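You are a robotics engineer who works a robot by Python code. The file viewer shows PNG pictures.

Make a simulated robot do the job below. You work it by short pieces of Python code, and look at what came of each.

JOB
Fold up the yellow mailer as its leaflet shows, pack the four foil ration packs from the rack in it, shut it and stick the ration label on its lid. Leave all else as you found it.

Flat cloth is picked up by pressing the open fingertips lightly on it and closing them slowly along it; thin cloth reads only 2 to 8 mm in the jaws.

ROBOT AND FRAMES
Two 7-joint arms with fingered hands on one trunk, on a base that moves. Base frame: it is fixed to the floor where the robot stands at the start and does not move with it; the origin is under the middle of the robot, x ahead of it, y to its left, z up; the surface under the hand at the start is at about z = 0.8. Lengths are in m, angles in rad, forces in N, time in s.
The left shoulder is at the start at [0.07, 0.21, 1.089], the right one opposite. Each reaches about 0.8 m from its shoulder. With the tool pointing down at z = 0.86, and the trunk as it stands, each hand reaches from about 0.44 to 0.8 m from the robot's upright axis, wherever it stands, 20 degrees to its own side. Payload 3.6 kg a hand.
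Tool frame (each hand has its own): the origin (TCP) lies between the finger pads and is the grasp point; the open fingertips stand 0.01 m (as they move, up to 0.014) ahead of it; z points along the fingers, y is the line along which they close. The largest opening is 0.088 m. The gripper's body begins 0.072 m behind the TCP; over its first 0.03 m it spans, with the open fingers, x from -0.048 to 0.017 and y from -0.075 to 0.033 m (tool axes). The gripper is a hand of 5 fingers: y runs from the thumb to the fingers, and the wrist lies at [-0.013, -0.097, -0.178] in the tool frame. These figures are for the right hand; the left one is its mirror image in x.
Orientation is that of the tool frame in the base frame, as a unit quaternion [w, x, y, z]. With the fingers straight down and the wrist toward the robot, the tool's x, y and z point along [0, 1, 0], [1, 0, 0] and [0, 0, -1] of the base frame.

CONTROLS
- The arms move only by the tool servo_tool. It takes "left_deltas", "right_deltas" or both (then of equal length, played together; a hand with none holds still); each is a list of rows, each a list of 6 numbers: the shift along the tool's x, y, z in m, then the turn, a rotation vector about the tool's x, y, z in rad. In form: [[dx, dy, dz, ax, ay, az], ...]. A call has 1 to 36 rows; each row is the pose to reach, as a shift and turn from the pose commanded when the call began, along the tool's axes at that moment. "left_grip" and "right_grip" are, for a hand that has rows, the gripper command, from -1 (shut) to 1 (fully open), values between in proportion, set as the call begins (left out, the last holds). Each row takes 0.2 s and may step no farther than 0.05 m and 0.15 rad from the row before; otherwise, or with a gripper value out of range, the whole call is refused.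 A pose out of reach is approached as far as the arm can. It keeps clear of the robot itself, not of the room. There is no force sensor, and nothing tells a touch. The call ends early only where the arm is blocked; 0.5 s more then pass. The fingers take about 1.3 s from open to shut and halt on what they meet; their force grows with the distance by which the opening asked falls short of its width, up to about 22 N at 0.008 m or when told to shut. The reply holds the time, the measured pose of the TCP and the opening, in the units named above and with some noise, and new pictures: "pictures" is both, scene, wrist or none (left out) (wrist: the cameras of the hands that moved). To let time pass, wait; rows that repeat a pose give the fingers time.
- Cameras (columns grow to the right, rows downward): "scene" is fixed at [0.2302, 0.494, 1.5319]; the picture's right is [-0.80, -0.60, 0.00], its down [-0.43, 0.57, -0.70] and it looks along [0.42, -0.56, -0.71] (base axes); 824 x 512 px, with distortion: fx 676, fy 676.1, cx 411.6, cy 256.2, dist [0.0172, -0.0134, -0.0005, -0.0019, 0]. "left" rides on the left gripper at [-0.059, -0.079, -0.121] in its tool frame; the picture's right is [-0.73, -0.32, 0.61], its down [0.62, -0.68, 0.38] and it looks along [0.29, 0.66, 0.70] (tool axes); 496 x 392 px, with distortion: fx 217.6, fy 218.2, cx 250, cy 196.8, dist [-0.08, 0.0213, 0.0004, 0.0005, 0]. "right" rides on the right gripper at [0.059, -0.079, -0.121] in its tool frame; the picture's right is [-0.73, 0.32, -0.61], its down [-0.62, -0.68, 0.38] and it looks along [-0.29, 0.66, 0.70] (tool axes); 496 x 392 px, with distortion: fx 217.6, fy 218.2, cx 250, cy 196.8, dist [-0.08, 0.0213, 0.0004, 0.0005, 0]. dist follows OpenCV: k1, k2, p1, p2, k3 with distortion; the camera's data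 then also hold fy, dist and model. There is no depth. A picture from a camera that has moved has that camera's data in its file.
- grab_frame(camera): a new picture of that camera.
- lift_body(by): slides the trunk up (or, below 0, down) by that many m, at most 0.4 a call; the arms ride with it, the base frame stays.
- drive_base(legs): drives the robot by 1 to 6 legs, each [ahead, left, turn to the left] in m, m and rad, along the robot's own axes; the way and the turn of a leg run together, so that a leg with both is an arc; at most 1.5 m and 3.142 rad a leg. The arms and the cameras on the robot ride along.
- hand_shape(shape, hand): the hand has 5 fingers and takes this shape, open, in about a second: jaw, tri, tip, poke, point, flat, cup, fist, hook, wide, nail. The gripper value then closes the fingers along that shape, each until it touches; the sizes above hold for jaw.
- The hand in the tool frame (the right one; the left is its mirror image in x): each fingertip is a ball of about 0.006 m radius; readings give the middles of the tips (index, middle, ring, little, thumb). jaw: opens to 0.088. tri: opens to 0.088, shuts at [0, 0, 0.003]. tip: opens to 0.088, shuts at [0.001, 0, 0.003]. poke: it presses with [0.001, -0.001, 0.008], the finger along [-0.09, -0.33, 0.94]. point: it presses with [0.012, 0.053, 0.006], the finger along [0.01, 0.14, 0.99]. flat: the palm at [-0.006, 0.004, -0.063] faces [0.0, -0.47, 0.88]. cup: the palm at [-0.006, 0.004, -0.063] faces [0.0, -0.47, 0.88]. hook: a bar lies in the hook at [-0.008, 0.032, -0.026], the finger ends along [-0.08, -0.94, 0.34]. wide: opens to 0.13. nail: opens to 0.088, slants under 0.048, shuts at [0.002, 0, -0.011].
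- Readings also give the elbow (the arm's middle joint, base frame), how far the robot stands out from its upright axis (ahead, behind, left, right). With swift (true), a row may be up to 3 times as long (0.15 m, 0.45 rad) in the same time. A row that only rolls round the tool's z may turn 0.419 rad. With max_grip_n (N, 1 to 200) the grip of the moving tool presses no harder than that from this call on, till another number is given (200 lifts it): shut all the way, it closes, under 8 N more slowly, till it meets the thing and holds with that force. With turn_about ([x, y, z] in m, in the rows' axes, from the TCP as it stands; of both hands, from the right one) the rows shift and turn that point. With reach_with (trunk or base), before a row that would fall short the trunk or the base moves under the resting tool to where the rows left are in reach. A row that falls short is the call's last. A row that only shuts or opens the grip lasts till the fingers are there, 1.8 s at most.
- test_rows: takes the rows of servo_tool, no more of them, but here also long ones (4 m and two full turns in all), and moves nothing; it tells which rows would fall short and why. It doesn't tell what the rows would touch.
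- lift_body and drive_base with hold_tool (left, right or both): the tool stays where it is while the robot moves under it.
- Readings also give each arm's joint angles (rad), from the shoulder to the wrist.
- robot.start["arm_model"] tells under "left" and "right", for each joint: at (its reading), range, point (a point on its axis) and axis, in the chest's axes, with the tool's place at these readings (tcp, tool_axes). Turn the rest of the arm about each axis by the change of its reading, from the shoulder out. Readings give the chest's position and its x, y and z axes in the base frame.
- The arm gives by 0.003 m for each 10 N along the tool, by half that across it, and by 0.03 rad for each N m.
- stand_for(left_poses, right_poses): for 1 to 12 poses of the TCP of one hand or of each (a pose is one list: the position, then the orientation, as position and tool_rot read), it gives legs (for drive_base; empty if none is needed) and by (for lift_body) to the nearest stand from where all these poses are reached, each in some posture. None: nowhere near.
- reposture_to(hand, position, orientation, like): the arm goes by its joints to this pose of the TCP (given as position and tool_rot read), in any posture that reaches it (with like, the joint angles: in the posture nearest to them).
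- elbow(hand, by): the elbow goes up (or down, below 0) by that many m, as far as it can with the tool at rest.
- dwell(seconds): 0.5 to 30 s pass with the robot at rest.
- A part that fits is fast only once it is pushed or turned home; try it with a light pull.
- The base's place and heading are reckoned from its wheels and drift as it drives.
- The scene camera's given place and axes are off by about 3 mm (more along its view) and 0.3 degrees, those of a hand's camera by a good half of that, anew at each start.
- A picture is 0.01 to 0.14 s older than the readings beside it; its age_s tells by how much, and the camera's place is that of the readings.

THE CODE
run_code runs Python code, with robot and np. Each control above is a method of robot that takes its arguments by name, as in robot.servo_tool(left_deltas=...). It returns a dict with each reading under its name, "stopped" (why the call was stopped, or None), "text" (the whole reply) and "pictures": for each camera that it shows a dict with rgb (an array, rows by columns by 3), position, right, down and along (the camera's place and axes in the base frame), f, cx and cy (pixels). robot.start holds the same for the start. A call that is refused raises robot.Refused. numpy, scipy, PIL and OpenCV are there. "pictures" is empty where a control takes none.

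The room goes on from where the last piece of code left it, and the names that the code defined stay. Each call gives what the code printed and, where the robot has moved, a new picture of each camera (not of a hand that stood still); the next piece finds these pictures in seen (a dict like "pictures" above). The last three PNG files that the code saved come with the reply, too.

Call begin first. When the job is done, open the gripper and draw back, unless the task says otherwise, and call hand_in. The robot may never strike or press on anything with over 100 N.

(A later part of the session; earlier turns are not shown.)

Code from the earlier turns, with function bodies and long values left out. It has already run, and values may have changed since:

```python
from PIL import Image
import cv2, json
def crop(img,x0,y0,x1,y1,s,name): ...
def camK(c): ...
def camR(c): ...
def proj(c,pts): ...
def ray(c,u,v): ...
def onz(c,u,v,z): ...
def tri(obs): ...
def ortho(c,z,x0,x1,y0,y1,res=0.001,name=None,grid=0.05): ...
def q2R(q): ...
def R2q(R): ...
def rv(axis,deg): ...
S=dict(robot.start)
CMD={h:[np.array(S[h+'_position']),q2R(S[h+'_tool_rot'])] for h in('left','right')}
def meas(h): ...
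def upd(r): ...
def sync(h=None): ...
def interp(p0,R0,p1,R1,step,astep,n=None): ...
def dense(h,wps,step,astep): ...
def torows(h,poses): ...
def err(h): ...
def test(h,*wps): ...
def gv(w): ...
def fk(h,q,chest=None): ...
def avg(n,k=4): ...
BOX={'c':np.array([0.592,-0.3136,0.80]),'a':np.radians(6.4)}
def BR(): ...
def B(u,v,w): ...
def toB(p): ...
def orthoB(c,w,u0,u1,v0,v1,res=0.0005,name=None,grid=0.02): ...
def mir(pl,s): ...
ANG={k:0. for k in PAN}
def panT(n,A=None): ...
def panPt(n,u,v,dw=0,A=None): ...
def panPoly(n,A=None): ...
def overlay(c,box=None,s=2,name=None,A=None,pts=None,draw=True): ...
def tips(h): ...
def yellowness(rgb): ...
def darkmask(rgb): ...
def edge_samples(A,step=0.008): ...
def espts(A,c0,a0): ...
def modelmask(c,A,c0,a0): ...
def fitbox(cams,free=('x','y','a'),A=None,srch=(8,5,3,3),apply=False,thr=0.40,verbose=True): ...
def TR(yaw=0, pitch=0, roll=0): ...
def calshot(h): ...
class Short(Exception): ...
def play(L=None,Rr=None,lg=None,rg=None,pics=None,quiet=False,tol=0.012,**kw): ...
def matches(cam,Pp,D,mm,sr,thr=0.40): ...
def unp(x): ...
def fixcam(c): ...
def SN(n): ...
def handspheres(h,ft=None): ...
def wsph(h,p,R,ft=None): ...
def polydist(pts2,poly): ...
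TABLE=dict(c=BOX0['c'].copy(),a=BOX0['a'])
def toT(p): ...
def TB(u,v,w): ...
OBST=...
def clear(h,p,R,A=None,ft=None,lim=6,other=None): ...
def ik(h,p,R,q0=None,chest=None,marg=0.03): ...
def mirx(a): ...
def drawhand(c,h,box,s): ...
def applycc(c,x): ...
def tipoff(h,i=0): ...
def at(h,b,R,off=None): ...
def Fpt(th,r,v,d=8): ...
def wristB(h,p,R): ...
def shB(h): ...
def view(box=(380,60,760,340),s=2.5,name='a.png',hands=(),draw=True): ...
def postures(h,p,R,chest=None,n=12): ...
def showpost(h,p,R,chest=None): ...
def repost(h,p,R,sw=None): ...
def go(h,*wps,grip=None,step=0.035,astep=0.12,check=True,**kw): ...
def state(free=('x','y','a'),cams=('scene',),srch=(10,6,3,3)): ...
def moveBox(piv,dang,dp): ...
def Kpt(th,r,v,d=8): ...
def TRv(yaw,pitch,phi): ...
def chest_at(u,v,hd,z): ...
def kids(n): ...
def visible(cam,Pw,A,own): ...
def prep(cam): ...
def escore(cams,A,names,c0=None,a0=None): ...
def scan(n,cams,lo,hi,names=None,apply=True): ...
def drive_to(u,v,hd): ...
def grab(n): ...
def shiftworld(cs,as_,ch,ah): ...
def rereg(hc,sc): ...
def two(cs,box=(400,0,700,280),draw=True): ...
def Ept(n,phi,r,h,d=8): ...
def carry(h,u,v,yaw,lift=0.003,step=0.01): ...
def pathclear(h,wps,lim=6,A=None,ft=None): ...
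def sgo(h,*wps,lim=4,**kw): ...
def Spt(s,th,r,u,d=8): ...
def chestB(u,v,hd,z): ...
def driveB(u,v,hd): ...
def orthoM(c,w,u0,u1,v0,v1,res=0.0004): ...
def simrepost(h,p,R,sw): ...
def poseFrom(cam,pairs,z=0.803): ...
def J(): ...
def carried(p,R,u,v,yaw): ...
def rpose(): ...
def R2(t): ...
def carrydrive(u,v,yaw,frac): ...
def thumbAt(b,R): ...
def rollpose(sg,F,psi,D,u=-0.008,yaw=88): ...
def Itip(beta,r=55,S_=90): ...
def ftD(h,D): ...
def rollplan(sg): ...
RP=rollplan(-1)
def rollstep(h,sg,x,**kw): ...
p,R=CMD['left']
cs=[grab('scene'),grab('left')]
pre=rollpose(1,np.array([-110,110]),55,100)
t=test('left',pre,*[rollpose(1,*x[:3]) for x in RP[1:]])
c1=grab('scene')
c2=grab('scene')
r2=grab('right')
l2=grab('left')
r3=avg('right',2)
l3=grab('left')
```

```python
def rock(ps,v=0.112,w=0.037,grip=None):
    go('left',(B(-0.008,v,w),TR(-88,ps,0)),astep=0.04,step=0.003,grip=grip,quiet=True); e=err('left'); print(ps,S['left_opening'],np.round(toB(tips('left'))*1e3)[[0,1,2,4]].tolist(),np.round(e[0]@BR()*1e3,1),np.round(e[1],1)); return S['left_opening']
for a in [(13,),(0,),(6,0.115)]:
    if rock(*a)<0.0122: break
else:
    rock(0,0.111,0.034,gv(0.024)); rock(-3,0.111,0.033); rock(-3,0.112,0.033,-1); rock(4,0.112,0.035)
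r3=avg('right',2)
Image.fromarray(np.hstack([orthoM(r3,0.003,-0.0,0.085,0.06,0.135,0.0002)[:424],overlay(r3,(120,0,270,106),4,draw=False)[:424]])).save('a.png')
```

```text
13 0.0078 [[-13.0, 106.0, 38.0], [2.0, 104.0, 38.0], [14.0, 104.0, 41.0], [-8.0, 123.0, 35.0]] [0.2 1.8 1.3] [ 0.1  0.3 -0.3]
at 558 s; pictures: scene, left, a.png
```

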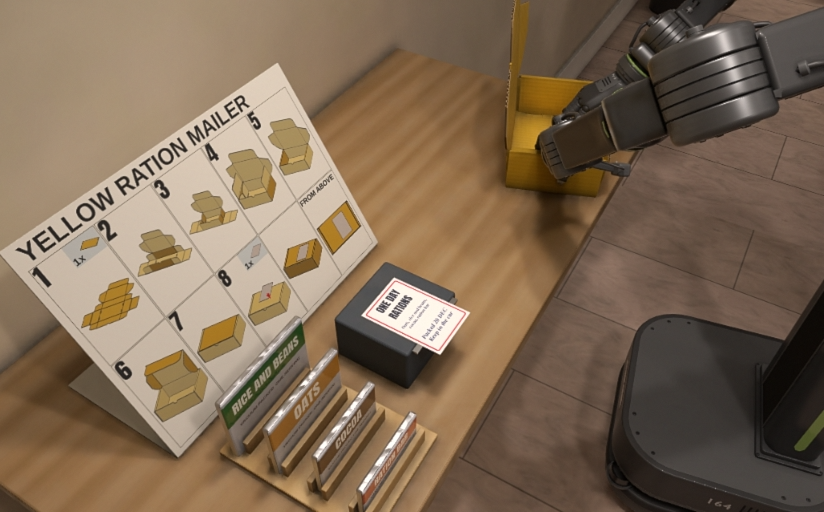

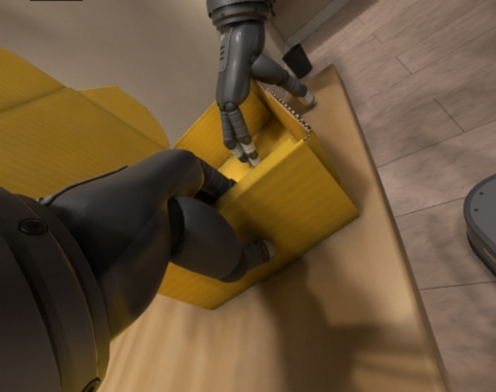

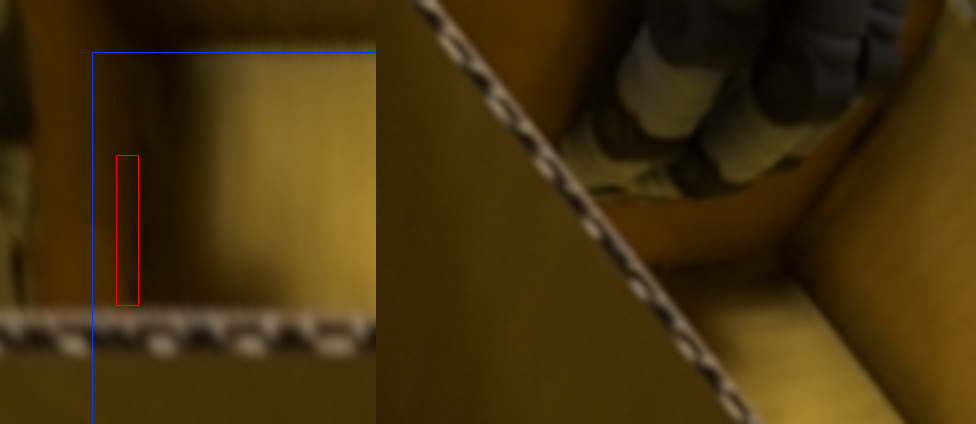

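```python
rock(4,0.113); rock(-4,0.113,0.036); rock(0,0.113,0.036,gv(0.02)); rock(0,0.113,0.036,gv(0.05))
ANG.update(SL=90,PL=90,IL=90,eFL=90,eKL=90)
go('left',(B(-0.008,0.113,0.125),TR(-88,0,0)),step=0.02)
sgo('left',(B(-0.03,0.17,0.17),TR(-60,0,0)))
p,R=CMD['right']; go('right',(B(-0.066,-0.04,0.02),R),(B(-0.072,-0.04,0.125),R),step=0.012)
sgo('right',(B(-0.04,-0.12,0.15),TR(45,0,0)))
upd(robot.dwell(seconds=1)); J()
cs=[avg('scene',2),avg('left',2),avg('right',2)]
fitbox(cs[1:],('x','y','a','F','K','lid'),apply=True,srch=(8,5,3,3))
Image.fromarray(np.hstack([overlay(cs[1],(200,60,460,320),3,draw=False),overlay(cs[2],(40,40,300,300),3,draw=False)])).save('a.png')
```

```text
4 0.0065 [[-14.0, 105.0, 34.0], [3.0, 104.0, 34.0], [15.0, 104.0, 39.0], [-8.0, 123.0, 35.0]] [0.3 0.5 0.5] [ 0.1  0.1 -0.3]
-4 0.0056 [[-11.0, 106.0, 34.0], [2.0, 106.0, 34.0], [15.0, 105.0, 38.0], [-8.0, 123.0, 37.0]] [0.1 1.1 1.5] [ 0.3 -0.  -0.2]
0 0.0209 [[-13.0, 98.0, 35.0], [2.0, 98.0, 35.0], [15.0, 100.0, 38.0], [-8.0, 131.0, 36.0]] [-0.1  0.8  2.2] [ 0.1  0.1 -0. ]
0 0.0487 [[-12.0, 83.0, 35.0], [3.0, 83.0, 35.0], [15.0, 82.0, 38.0], [-9.0, 146.0, 37.0]] [-0.2  0.7  2.3] [-0.   0.1 -0. ]
left B [ -8.2 115.9 127. ] errB [-0.2  2.9  2. ] deg [-0.   0.1 -0. ] op 0.0489 t 567.8
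TEST left hand would fall short: row 1 (row 1: joint 6, 7 at its end (1 is at the shoulder); short by 0.005 m and 0.035 rad; another posture of the arm reaches the last pose; with reach_with the robot looks for a place from which the rows are in reach)
left fingertips at the last pose, as now bent (base frame): [[0.535, -0.335, 0.968
Traceback (most recent call last):
  File "code102", line 5, in <module>
    sgo('left',(B(-0.03,0.17,0.17),TR(-60,0,0)))
    ~~~^^^^^^^^^^^^^^^^^^^^^^^^^^^^^^^^^^^^^^^^^
  File "code54", line 10, in sgo
    return go(h,*wps,**kw)
  File "code27", line 26, in go
    if not t.startswith('every row'): print('TEST',t[:330]); raise Short()
                                                             ^^^^^^^^^^^^^
Short
at 568 s; pictures: scene, left
```

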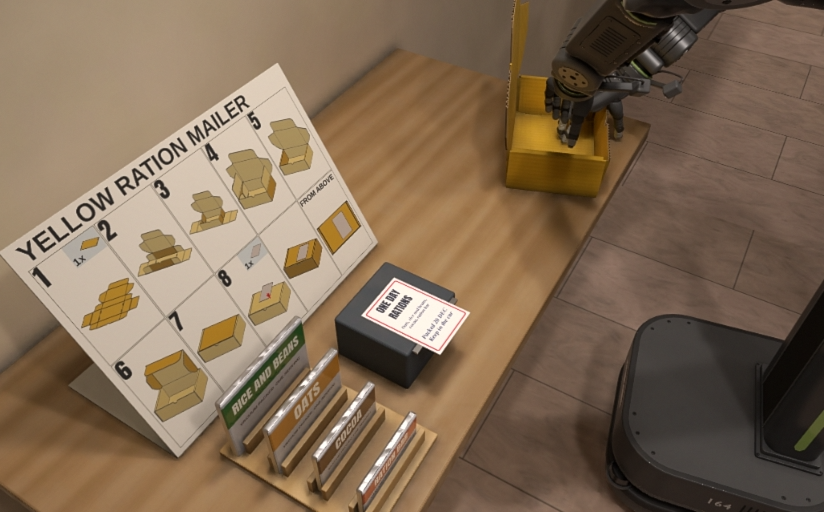

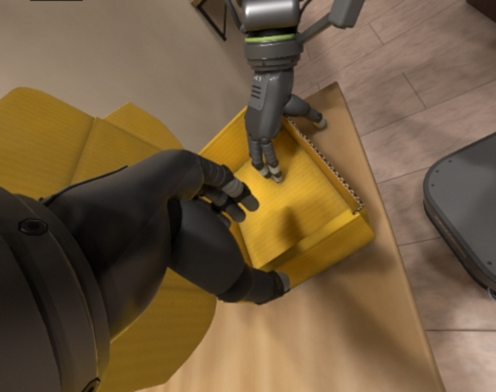

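```python
sync()
print(toB(meas('right')[0]), toB(meas('left')[0]))
import inspect
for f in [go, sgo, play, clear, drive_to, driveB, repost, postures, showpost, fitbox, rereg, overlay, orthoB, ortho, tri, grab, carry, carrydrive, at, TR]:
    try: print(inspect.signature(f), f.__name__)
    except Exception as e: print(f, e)
print(BOX, TABLE, ANG)
```

```text
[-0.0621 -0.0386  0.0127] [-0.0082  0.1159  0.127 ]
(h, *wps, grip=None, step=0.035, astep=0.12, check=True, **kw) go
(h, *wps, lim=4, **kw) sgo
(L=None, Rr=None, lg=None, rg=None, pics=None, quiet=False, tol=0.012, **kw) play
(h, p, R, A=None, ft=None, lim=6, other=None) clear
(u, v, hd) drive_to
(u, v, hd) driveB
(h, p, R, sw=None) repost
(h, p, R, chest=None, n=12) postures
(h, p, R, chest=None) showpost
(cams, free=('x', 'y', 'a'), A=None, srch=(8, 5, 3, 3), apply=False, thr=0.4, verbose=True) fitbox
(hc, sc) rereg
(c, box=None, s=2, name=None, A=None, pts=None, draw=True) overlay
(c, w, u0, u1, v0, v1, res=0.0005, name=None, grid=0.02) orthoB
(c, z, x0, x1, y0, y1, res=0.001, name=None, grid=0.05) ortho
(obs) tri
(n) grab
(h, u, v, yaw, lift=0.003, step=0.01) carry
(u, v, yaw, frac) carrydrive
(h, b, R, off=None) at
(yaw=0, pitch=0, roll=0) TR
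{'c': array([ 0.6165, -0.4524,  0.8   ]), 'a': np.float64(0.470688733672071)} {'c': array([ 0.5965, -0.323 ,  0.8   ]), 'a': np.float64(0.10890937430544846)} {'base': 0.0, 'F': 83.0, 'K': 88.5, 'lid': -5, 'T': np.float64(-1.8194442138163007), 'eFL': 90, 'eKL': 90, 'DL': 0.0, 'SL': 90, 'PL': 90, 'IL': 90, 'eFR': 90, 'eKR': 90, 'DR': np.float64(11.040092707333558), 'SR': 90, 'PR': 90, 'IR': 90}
at 568 s; pictures: none, as the robot has not moved
```

```python
import inspect
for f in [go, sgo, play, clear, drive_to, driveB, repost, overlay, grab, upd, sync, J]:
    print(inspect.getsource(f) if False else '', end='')
go('right',(B(-0.066,-0.04,0.02),TR(15,-2,0)),(B(-0.072,-0.04,0.125),TR(15,-2,0)))
print(J())
print(toB(meas('right')[0]), toB(meas('left')[0]))
print(S.keys())
```

```text
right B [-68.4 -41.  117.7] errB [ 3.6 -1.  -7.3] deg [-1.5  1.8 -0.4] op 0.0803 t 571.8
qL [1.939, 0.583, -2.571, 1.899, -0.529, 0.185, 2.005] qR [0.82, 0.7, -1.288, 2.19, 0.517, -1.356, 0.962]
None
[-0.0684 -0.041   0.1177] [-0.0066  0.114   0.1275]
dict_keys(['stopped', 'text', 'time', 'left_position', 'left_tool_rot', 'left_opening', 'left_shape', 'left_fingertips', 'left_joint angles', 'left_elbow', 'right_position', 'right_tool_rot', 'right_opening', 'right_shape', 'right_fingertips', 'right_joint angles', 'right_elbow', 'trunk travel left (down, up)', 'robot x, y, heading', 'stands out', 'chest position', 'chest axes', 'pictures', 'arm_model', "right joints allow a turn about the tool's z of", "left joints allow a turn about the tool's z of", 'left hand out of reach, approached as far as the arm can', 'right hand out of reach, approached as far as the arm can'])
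at 572 s; pictures: scene, right
```

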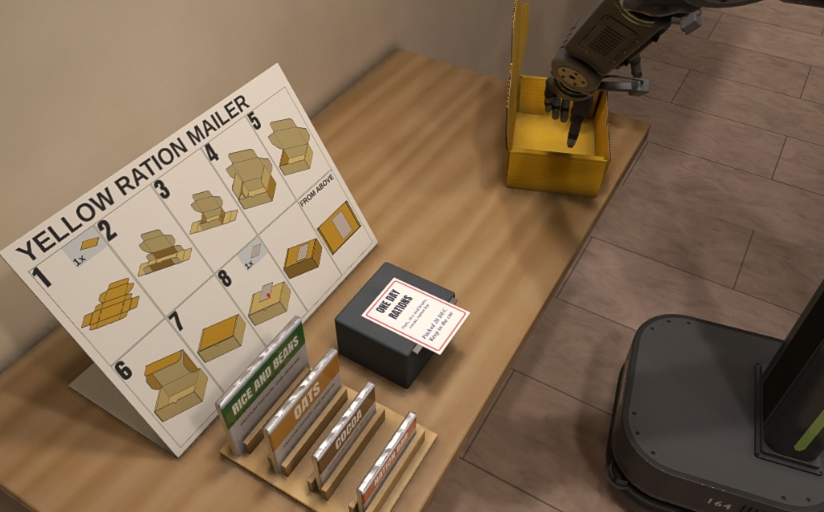

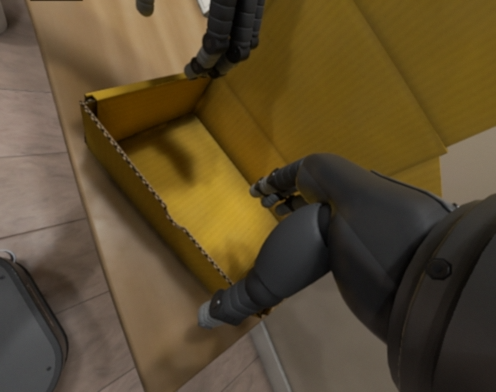

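```python
print(S['text'])
r=robot.dwell(seconds=0.5); upd(r)
print(err('right'), err('left'))
print(S['text'])
c=grab('left'); overlay(c,s=2,name='l.png')
```

```text
time: 571.8
left_position: [0.5589, -0.3538, 0.9275]
left_tool_rot: [0.0, 0.968, 0.25, -0.002]
left_opening: 0.0489
left_shape: jaw
left_fingertips: [[-0.0048, 0.0309, 0.0028], [0.0104, 0.0313, 0.0033], [0.0222, 0.0322, 0.0004], [0.0357, 0.033, -0.0101], [-0.0001, -0.0321, 0.0018]]
left_joint angles: [1.939, 0.583, -2.571, 1.899, -0.529, 0.185, 2.005]
left_elbow: [0.3643, -0.1398, 1.3169]
right_position: [0.5741, -0.52, 0.9177]
right_tool_rot: [-0.016, 0.41, 0.911, -0.034]
right_opening: 0.0803
right_shape: jaw
right_fingertips: [[0.0047, 0.0491, 0.002], [-0.0089, 0.0508, 0.0022], [-0.0232, 0.0501, -0.0002], [-0.0364, 0.0466, -0.0147], [0.0, -0.0496, 0.0012]]
right_joint angles: [0.82, 0.7, -1.288, 2.19, 0.517, -1.356, 0.962]
right_elbow: [0.5183, -0.879, 1.0816]
right joints allow a turn about the tool's z of: [0.175, -3.491]
trunk travel left (down, up): [-0.783, 0.157]
robot x, y, heading: [0.1582, -0.5846, 0.301]
stands out: [0.505, 0.267, 0.442, 0.455]
chest position: [0.1614, -0.5836, 1.2478]
chest axes: [[0.9566, 0.2914, -0.0027], [-0.2914, 0.9566, -0.0001], [0.0026, 0.0009, 1.0]]
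(array([ 0.0039,  0.0007, -0.0078]), array([-1.4823,  1.7701, -0.4304])) (array([ 0.0025, -0.0008,  0.0003]), array([-0.0287,  0.111 ,  0.    ]))
time: 574.4
left_position: [0.5591, -0.3537, 0.9273]
left_tool_rot: [0.0, 0.968, 0.25, -0.002]
left_opening: 0.0489
left_shape: jaw
left_fingertips: [[-0.0048, 0.0309, 0.0028], [0.0104, 0.0313, 0.0033], [0.0222, 0.0322, 0.0004], [0.0357, 0.033, -0.0101], [-0.0001, -0.0321, 0.0018]]
left_joint angles: [1.937, 0.583, -2.571, 1.899, -0.529, 0.185, 2.005]
left_elbow: [0.3626, -0.142, 1.321]
right_position: [0.5743, -0.52, 0.9172]
right_tool_rot: [-0.016, 0.41, 0.911, -0.034]
right_opening: 0.0803
right_shape: jaw
right_fingertips: [[0.0047, 0.0491, 0.002], [-0.0089, 0.0508, 0.0022], [-0.0232, 0.0501, -0.0002], [-0.0364, 0.0466, -0.0147], [0.0, -0.0496, 0.0012]]
right_joint angles: [0.82, 0.7, -1.288, 2.189, 0.517, -1.356, 0.962]
right_elbow: [0.5183, -0.879, 1.0816]
trunk travel left (down, up): [-0.783, 0.157]
robot x, y, heading: [0.1582, -0.5846, 0.301]
stands out: [0.505, 0.267, 0.442, 0.455]
chest position: [0.1614, -0.5836, 1.2478]
chest axes: [[0.9566, 0.2914, -0.0028], [-0.2914, 0.9566, -0.0001], [0.0026, 0.0009, 1.0]]
at 575 s; pictures: scene, l.png
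```

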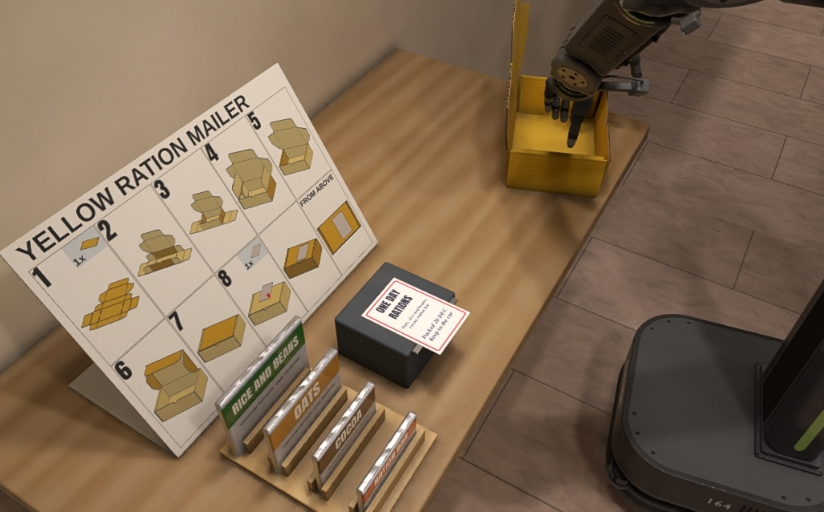

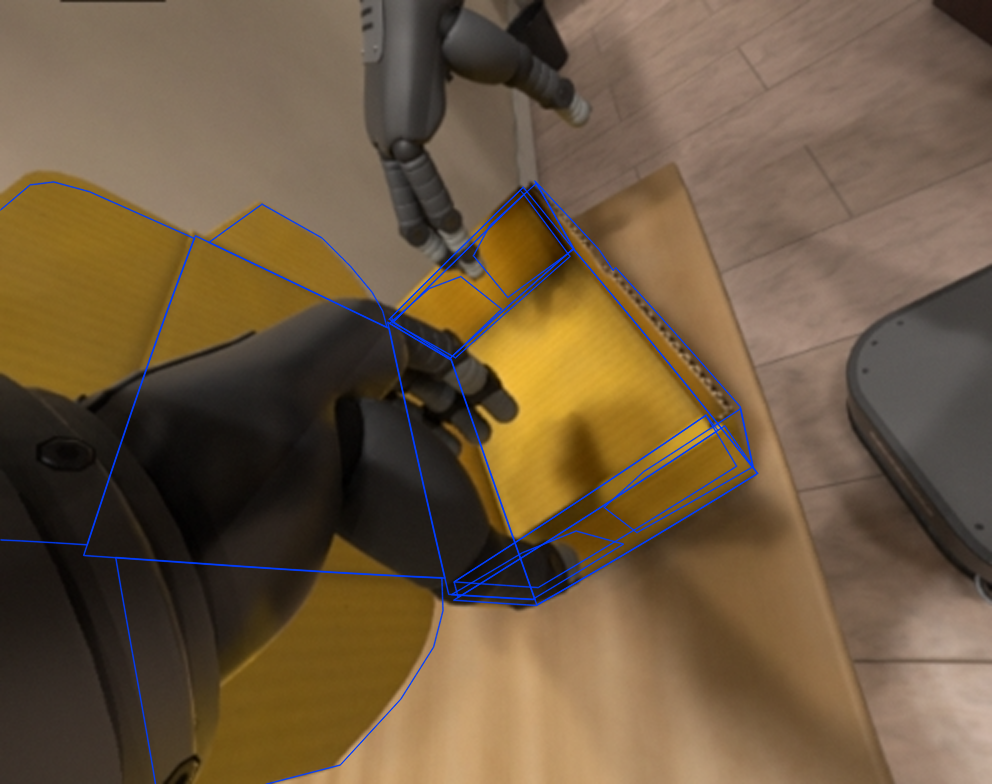

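```python
print({k:v['range'] if isinstance(v,dict) and 'range' in v else None for k,v in enumerate(robot.start['arm_model']['right']['joints'])} if 'joints' in robot.start['arm_model']['right'] else robot.start['arm_model']['right'])
r=robot.drive_base(legs=[[-0.28,0,0]]); upd(r); sync()
print(r['stopped'], S['robot x, y, heading'], toT(meas('left')[0]), toT(meas('right')[0]))
cl=grab('left'); cr=grab('right')
```

```text
{'at': [1.9888, 0.85521, -1.63468, 1.9614, 1.33919, -1.41215, 1.13028], 'range': [[-1.15192, 2.96706], [-0.40143, 2.56563], [-2.56563, 2.56563], [0.03491, 2.51327], [-2.86234, 2.86234], [-1.41372, 1.41372], [-3.00197, 3.00197]], 'point': [[0.0674, -0.1428, 0.0003], [0.0674, -0.2107, 0.0002], [0.1225, -0.2802, 0.0248], [0.2719, -0.4232, 0.0895], [0.3362, -0.3531, 0.1115], [0.4217, -0.1763, 0.137], [0.455, -0.1763, 0.0932]], 'axis': [[0.0, -1.0, -0.0004], [0.4081, 0.0003, -0.9129], [0.5989, -0.7548, 0.2675], [-0.3634, 0.0415, 0.9307], [0.4319, 0.8927, 0.1288], [0.72, -0.4273, 0.5468], [0.6046, -0.0006, -0.7965]], 'slides': [False, False, False, False, False, False, False], 'tcp': [0.5192, -0.1638, -0.0405], 'tool_axes': [[0.0012, 1.0, 0.0002], [1.0, -0.0012, 0.0035], [0.0035, 0.0002, -1.0]]}
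None [-0.108, -0.6635, 0.288] [-0.3136 -0.0791  0.1266] [-0.3182 -0.2444  0.1149]
at 580 s; pictures: scene, right, left
```

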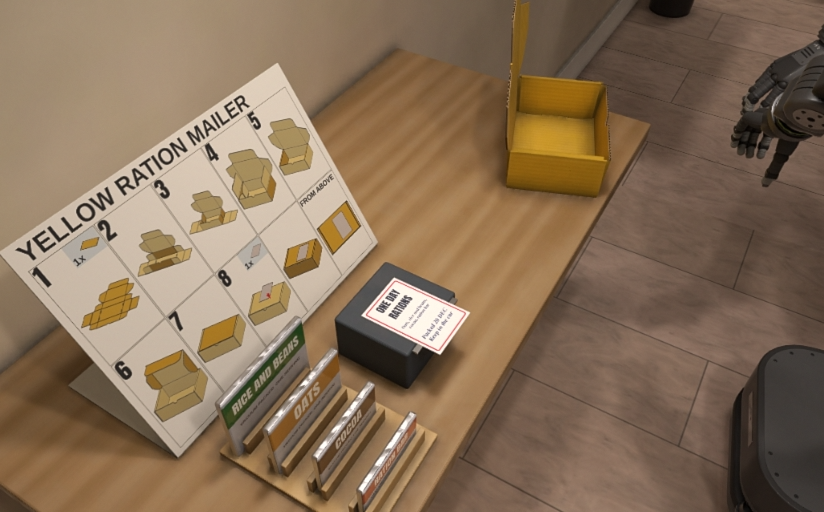

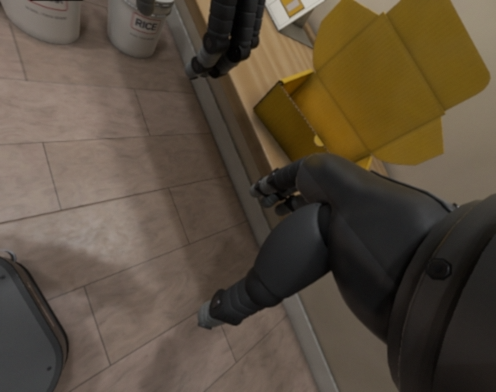

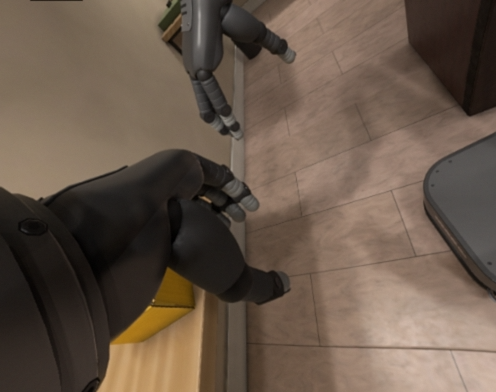

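```python
from scipy.spatial.transform import Rotation as Rot
def Rz(a): 
    return np.array([[np.cos(a),-np.sin(a),0],[np.sin(a),np.cos(a),0],[0,0,1.]])
def RP(x,y,z):
    X,Y,h=S['robot x, y, heading']; return np.array([X,Y,0])+Rz(h)@np.array([x,y,z])
def toR(p):
    X,Y,h=S['robot x, y, heading']; return Rz(-h)@(np.array(p)-np.array([X,Y,0]))
def RR(yaw=0,pitch=0,roll=0):
    h=S['robot x, y, heading'][2]
    return TR(yaw+np.degrees(h-BOX['a']),pitch,roll)
def TT(yaw=0,pitch=0,roll=0):
    return TR(yaw+np.degrees(TABLE['a']-BOX['a']),pitch,roll)
print(type(TR(0,0,0)), TR(0,0,0))
print(toR(meas('right')[0]),toR(meas('left')[0]))
go('right',(RP(0.44,-0.25,0.96),RR(15,15,0)))
J()
showpost('left',RP(0.45,0.22,1.0),RR(0,15,0))
```

```text
<class 'numpy.ndarray'> [[-0.4535  0.8913  0.    ]
 [ 0.8913  0.4535  0.    ]
 [ 0.      0.     -1.    ]]
[ 0.4156 -0.0575  0.9149] [0.4496 0.1044 0.9266]
right B [-353.6 -187.2  162.3] errB [ 0.5 -1.8  2.3] deg [0.  0.  0.3] op 0.0803 t 584.5
qL [1.936, 0.583, -2.571, 1.895, -0.529, 0.185, 2.004] qR [0.67, 1.426, -1.175, 2.332, 0.272, -0.712, 1.178]
left [(20, -0.09, 6), (40, -0.02, 6), (60, 0.07, 6), (80, 0.09, 4), (100, 0.09, 4), (120, -0.04, 3), (140, -0.32, 3)]
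at 585 s; pictures: scene, right
```

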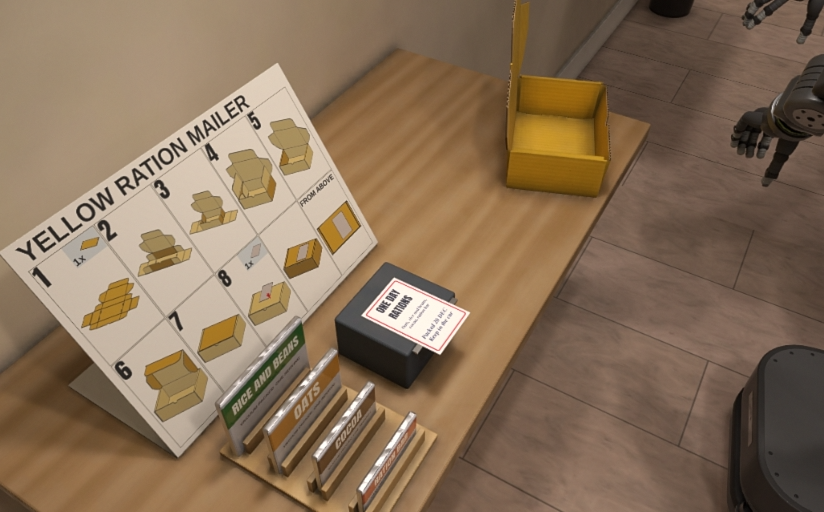

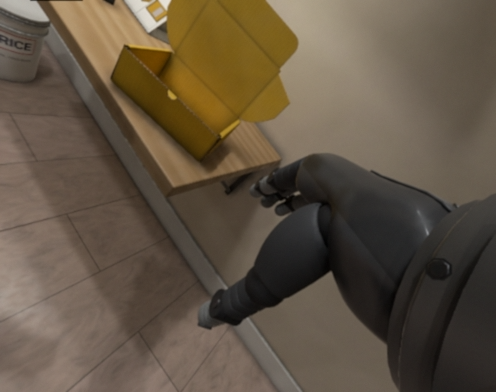

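```python
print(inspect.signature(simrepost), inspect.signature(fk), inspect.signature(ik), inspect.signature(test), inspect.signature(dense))
P=postures('left',RP(0.46,0.24,0.97),RR(0,15,0))
for x in P: print(x)
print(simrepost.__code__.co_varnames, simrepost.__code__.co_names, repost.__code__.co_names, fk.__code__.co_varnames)
```

```text
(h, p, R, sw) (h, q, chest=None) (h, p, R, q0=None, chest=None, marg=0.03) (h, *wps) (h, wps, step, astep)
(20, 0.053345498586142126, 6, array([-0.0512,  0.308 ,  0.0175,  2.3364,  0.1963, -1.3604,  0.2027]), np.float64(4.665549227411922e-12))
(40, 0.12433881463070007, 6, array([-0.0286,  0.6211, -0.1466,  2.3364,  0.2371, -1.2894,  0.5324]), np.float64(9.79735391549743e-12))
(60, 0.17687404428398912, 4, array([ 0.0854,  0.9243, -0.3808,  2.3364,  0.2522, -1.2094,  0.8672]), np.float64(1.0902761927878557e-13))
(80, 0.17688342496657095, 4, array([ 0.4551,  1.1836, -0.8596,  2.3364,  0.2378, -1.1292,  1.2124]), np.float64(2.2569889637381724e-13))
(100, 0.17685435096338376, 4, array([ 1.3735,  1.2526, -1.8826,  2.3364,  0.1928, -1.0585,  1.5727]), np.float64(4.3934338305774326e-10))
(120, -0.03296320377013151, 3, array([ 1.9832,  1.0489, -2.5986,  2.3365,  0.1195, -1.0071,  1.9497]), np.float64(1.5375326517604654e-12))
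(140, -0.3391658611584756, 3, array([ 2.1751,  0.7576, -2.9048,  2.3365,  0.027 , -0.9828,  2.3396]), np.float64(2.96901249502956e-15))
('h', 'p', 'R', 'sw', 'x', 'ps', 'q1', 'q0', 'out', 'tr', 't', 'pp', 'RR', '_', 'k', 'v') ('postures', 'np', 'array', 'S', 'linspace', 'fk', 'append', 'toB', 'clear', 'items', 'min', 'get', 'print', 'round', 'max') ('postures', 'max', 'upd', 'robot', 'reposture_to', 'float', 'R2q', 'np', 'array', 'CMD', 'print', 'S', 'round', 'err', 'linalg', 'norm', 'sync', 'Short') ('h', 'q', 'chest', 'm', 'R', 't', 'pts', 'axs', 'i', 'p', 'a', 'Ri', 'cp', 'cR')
at 585 s; pictures: none, as the robot has not moved
```

```python
q0=np.array(S['left_joint angles']); q1=[x for x in P if x[0]==100][0][3]
mx=-9
for t in np.linspace(0,1,11):
    o=fk('left',q0+(q1-q0)*t); pT=toT(o[0]); mx=max(mx,pT[0]); print(round(t,1),pT.round(3),toB(o[0]).round(3))
if mx<-0.25:
    repost('left',RP(0.46,0.24,0.97),RR(0,15,0),100); J()
```

```text
0.0 [-0.317 -0.079  0.128] [-0.284  0.162  0.128]
0.1 [-0.31  -0.099  0.136] [-0.284  0.142  0.136]
0.2 [-0.301 -0.108  0.145] [-0.279  0.13   0.145]
0.3 [-0.292 -0.109  0.155] [-0.271  0.126  0.155]
0.4 [-0.284 -0.1    0.164] [-0.26   0.131  0.164]
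0.5 [-0.279 -0.084  0.17 ] [-0.25   0.144  0.17 ]
0.6 [-0.278 -0.062  0.174] [-0.241  0.165  0.174]
0.7 [-0.281 -0.036  0.175] [-0.235  0.191  0.175]
0.8 [-0.291 -0.006  0.175] [-0.233  0.222  0.175]
0.9 [-0.306  0.025  0.172] [-0.237  0.256  0.172]
1.0 [-0.327  0.056  0.17 ] [-0.245  0.293  0.17 ]
repost left None 100 [1.337, 1.265, -1.829, 2.354, 0.206, -1.072, 1.546] [-0.1  0.2  0.1]
qL [1.337, 1.265, -1.829, 2.354, 0.206, -1.072, 1.546] qR [0.677, 1.428, -1.173, 2.337, 0.284, -0.717, 1.171]
at 589 s; pictures: scene, left
```

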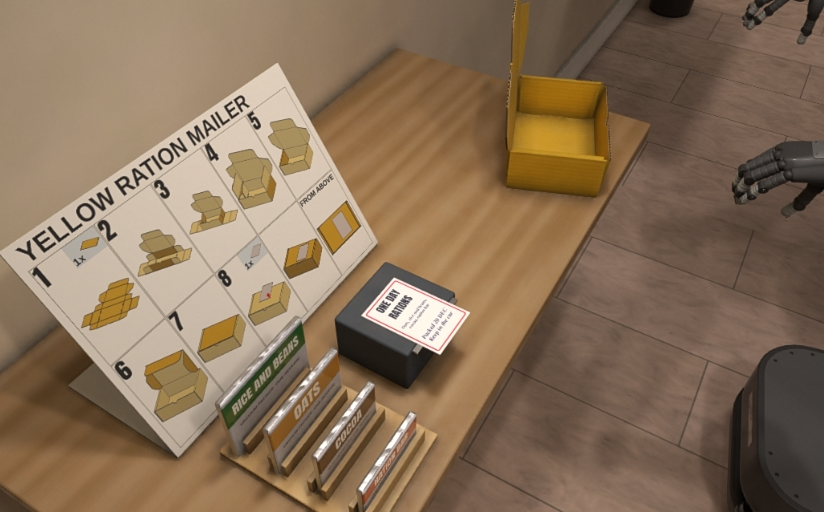

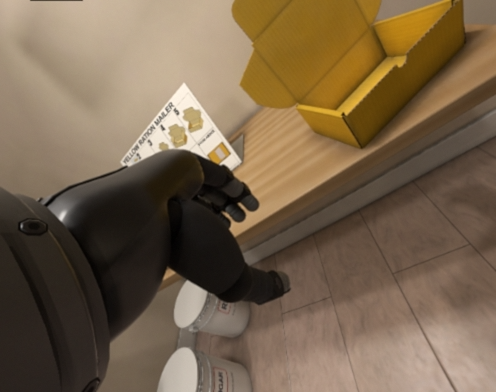

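```python
drive_to(-0.70,0.36,0); 
print(S['robot x, y, heading'], toT(RP(0,0,0.8)), toT(meas('left')[0]))
sc=avg('scene',4)
overlay(sc,box=(200,250,490,512),s=4,name='s.png',draw=False)
```

```text
None [-0.1463, -0.0314, 0.111] [-0.7023  0.3684  0.4445]
[-0.1463, -0.0314, 0.111] [-0.7067  0.3706  0.    ] [-0.2444  0.6088  0.1704]
at 597 s; pictures: scene, right, left, s.png
```

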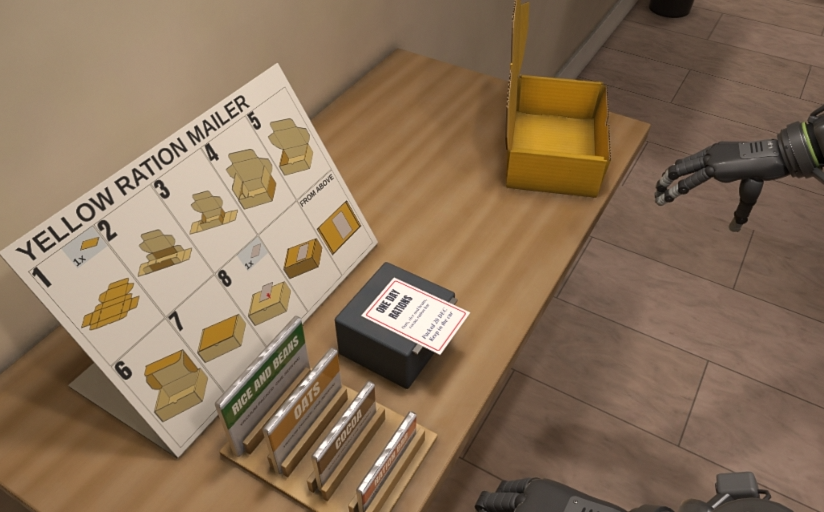

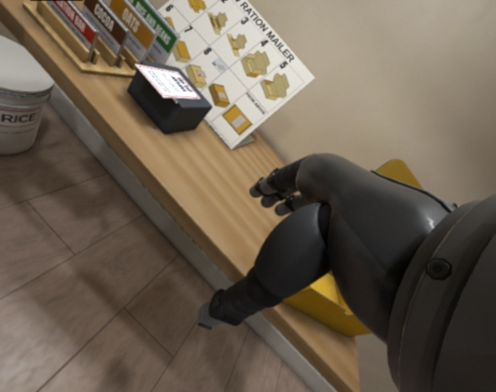

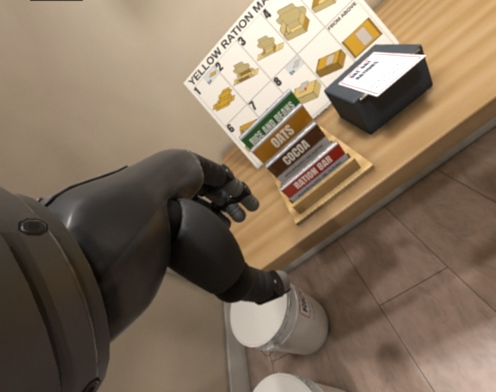

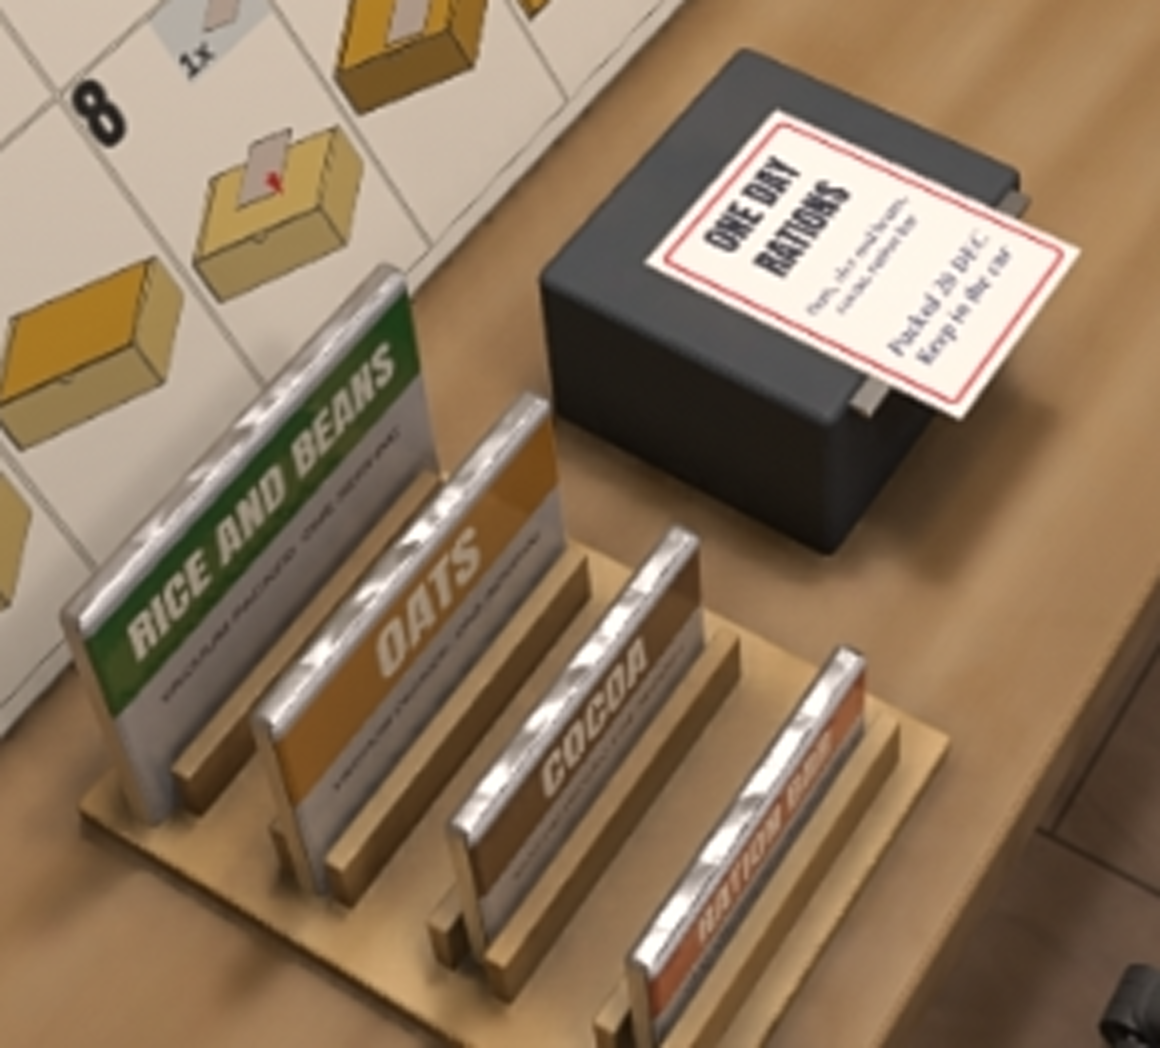

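```python
def P4(x,y,box=(200,250),s=4): return (box[0]+(x+0.5)/s-0.5, box[1]+(y+0.5)/s-0.5)
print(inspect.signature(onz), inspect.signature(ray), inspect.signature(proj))
def vert(c,b,t,zb):
    pb=onz(c,*b,zb); best=None
    for z in np.arange(0.0,0.2,0.0005):
        q=np.array(proj(c,pb+np.array([0,0,z]))).ravel()[:2]; d=np.linalg.norm(q-np.array(t))
        if best is None or d<best[0]: best=(d,z)
    return toT(pb).round(4),best
print('plate',vert(sc,P4(84,824),P4(81,805),0.8))
print('plate FR',toT(onz(sc,*P4(950,738),0.806)))
for n,b,t in [('rice',(150,822),(68,612)),('oats',(316,897),(260,720)),('cocoa',(484,975),(456,830))]:
    print(n,vert(sc,P4(*b),P4(*t),0.806))
print('disp',vert(sc,P4(830,553),P4(835,420),0.8),vert(sc,P4(553,412),P4(542,278),0.8))
go('right',(RP(0.30,-0.37,0.93),RR(-15,15,0))); J()
```

```text
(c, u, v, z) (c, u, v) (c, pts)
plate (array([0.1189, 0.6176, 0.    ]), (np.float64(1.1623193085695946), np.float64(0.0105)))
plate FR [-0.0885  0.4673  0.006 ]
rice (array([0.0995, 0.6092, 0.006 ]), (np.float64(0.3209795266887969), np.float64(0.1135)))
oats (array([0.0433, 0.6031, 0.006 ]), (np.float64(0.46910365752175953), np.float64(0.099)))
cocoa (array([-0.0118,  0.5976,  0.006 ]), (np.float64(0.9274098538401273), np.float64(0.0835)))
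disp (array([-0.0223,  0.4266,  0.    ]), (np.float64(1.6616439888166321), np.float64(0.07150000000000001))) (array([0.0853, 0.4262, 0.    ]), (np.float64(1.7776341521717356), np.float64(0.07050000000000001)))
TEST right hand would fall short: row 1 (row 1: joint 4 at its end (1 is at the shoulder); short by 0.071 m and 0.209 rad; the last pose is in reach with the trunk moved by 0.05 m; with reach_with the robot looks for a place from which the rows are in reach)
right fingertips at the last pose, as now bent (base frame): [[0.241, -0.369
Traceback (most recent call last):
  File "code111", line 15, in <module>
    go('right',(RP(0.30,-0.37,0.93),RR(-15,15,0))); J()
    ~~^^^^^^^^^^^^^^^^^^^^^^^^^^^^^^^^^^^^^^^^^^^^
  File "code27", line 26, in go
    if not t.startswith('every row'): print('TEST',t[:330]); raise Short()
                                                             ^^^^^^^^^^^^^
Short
at 600 s; pictures: scene
```

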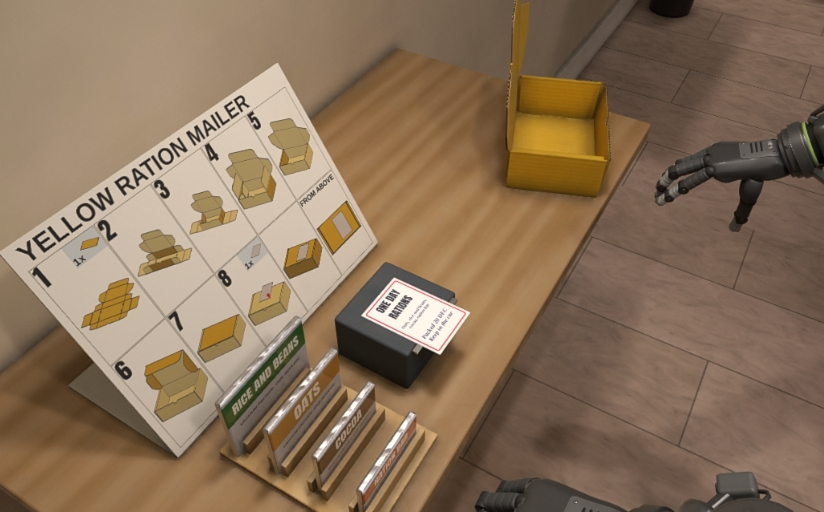

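```python
for n,z,a,b,a2 in [('rice',0.918,(68,612),(385,266),(84,622)),('oats',0.904,(253,716),(533,394),(272,730)),('cocoa',0.888,(448,826),(678,527),(468,838)),('bar',0.868,(628,962),(843,647),(650,973))]:
    A_=toT(onz(sc,*P4(*a),z));B_=toT(onz(sc,*P4(*b),z));C_=toT(onz(sc,*P4(*a2),z));print(n,A_.round(4),B_.round(4),C_.round(4),np.linalg.norm(A_-B_))
for p,R in [((0.24,-0.42,0.86),(-25,10,0)),((0.28,-0.42,0.86),(-25,10,0)),((0.28,-0.42,0.84),(-15,15,0))]:
    try:
        go('right',(RP(*p),RR(*R))); print('ok',p,R); break
    except Short: pass
J(); print(S['stands out'])
```

```text
rice [0.1007 0.6089 0.118 ] [0.1004 0.4738 0.118 ] [0.095  0.6091 0.118 ] 0.13514412587981767
oats [0.0464 0.6031 0.104 ] [0.0434 0.4818 0.104 ] [0.0396 0.6038 0.104 ] 0.12137082306044145
cocoa [-0.0094  0.5966  0.088 ] [-0.0107  0.4899  0.088 ] [-0.0158  0.5966  0.088 ] 0.10664630512243252
bar [-0.0638  0.5963  0.068 ] [-0.0644  0.4891  0.068 ] [-0.0703  0.5959  0.068 ] 0.1071939409343913
right B [-411.5  242.6   59. ] errB [ 0.6 -0.9 -1. ] deg [-0.1 -0.3 -0.1] op 0.0803 t 604.1
ok (0.24, -0.42, 0.86) (-25, 10, 0)
qL [1.337, 1.262, -1.829, 2.351, 0.208, -1.07, 1.546] qR [0.271, 1.745, -1.628, 2.349, -0.625, -1.063, 2.398]
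[0.511, 0.267, 0.56, 0.583]
at 604 s; pictures: scene, right
```

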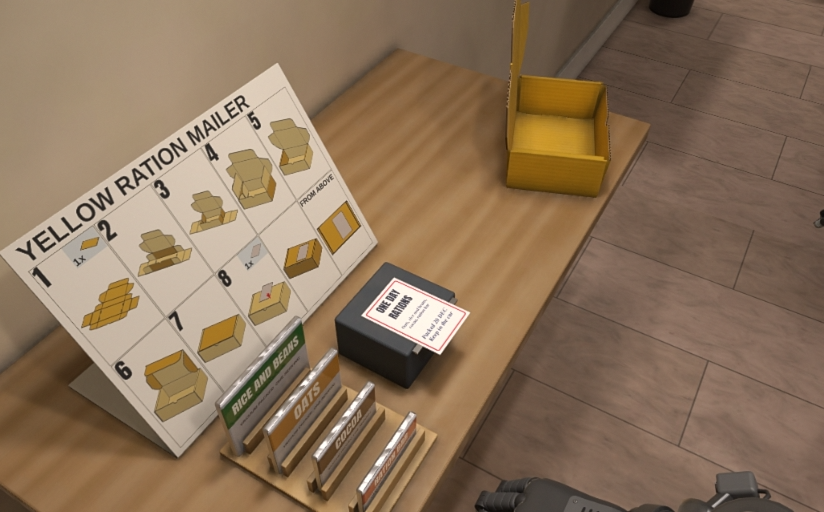

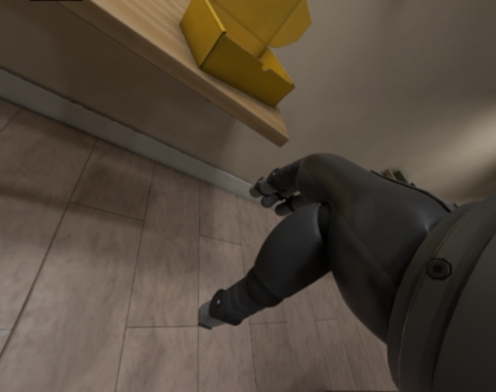

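```python
print(OBST)
go('left',(RP(0.47,0.22,1.02),RR(0,20,0))); J()
drive_to(-0.55,0.36,0)
cl=avg('left',3); sc=avg('scene',2)
```

```text
{'table': ([-0.118, -0.297, -0.05], [0.44, 0.9, 0]), 'disp': ([-0.02, 0.315, 0], [0.12, 0.45, 0.07]), 'leaf': ([0.15, 0.235, 0], [0.34, 0.66, 0.27]), 'wall': ([0.44, -2, -1], [1, 2, 2])}
left B [ 27.8 761.3 220.7] errB [-0.7 -0.3  0.7] deg [-0.   0.2 -0.3] op 0.0489 t 607.3
qL [1.389, 1.251, -1.752, 2.431, 0.244, -1.169, 1.531] qR [0.271, 1.745, -1.627, 2.351, -0.621, -1.063, 2.395]
None [0.0115, -0.0229, 0.11] [-0.5461  0.3565  0.4447]
at 611 s; pictures: scene, right, left
```

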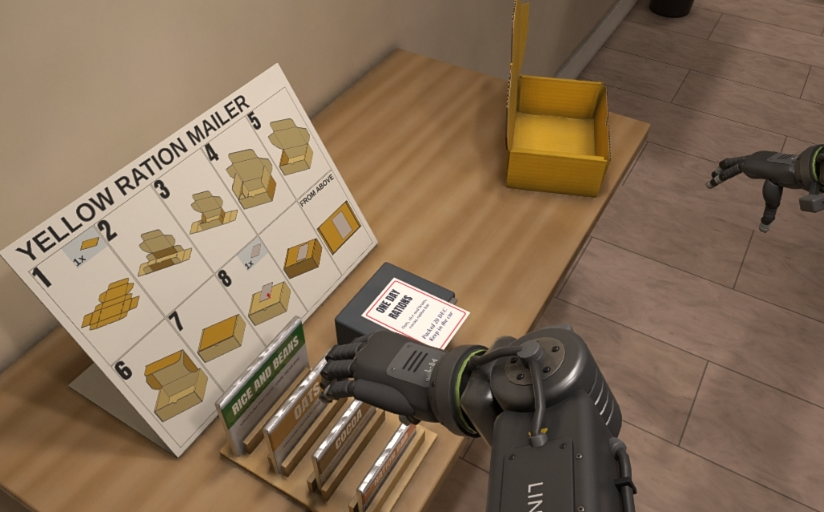

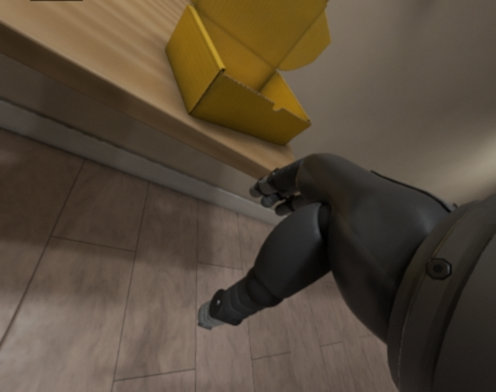

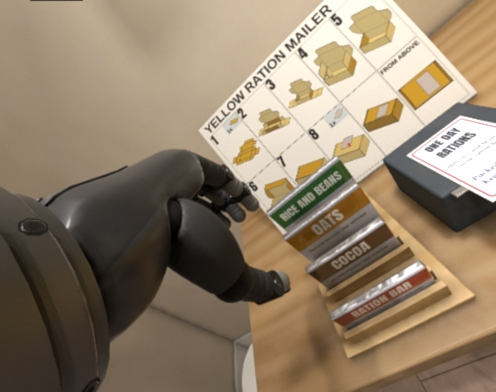

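```python
def boxsegs(lo,hi):
    import itertools
    cs=[np.array([ (lo,hi)[i][0],(lo,hi)[j][1],(lo,hi)[k][2]]) for i,j,k in itertools.product((0,1),repeat=3)]
    return [(a,b) for i,a in enumerate(cs) for b in cs[i+1:] if (np.abs(a-b)>1e-9).sum()==1]
def TW(p): return TABLE['c']+Rz(TABLE['a'])@np.array(p)
def BW(p): return BOX['c']+Rz(BOX['a'])@np.array(p)
def lines(c,segs,box=None,s=2,name=None,fr=TW,col=(0,60,255),im=None):
    c=fixcam(c);H,W=c['rgb'].shape[:2]; x0,y0,x1,y1=box or (0,0,W,H)
    if im is None: im=cv2.resize(c['rgb'][y0:y1,x0:x1],None,fx=s,fy=s,interpolation=cv2.INTER_CUBIC)
    for a,b in segs:
        uv=(proj(c,np.linspace(fr(a),fr(b),8))-[x0,y0]+0.5)*s-0.5
        for p,q in zip(uv[:-1],uv[1:]):
            if np.abs(p).max()<5000 and np.abs(q).max()<5000: cv2.line(im,tuple((p*16).astype(int)),tuple((q*16).astype(int)),col,1,cv2.LINE_AA,4)
    if name: Image.fromarray(im).save(name)
    return im
PK={'rice':dict(u=0.0985,v=0.542,W=0.136,H=0.110,t=0.009),'oats':dict(u=0.0433,v=0.5425,W=0.122,H=0.096,t=0.009),'cocoa':dict(u=-0.0122,v=0.543,W=0.108,H=0.080,t=0.009),'bar':dict(u=-0.067,v=0.543,W=0.108,H=0.060,t=0.009)}
Z0=0.008
def racksegs(names=None):
    sg=boxsegs((-0.089,0.467,0),(0.119,0.617,Z0))+boxsegs((-0.023,0.318,0),(0.086,0.427,0.070))
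    for n in (names or PK):
        k=PK[n]; sg+=boxsegs((k['u']-k['t']/2,k['v']-k['W']/2,Z0),(k['u']+k['t']/2,k['v']+k['W']/2,Z0+k['H']))
    return sg
lines(cl,racksegs(),box=(246,90,496,370),s=4,name='l.png')
lines(sc,racksegs(),box=(200,250,490,512),s=4,name='s.png');
```

```text
at 611 s; pictures: l.png, s.png
```

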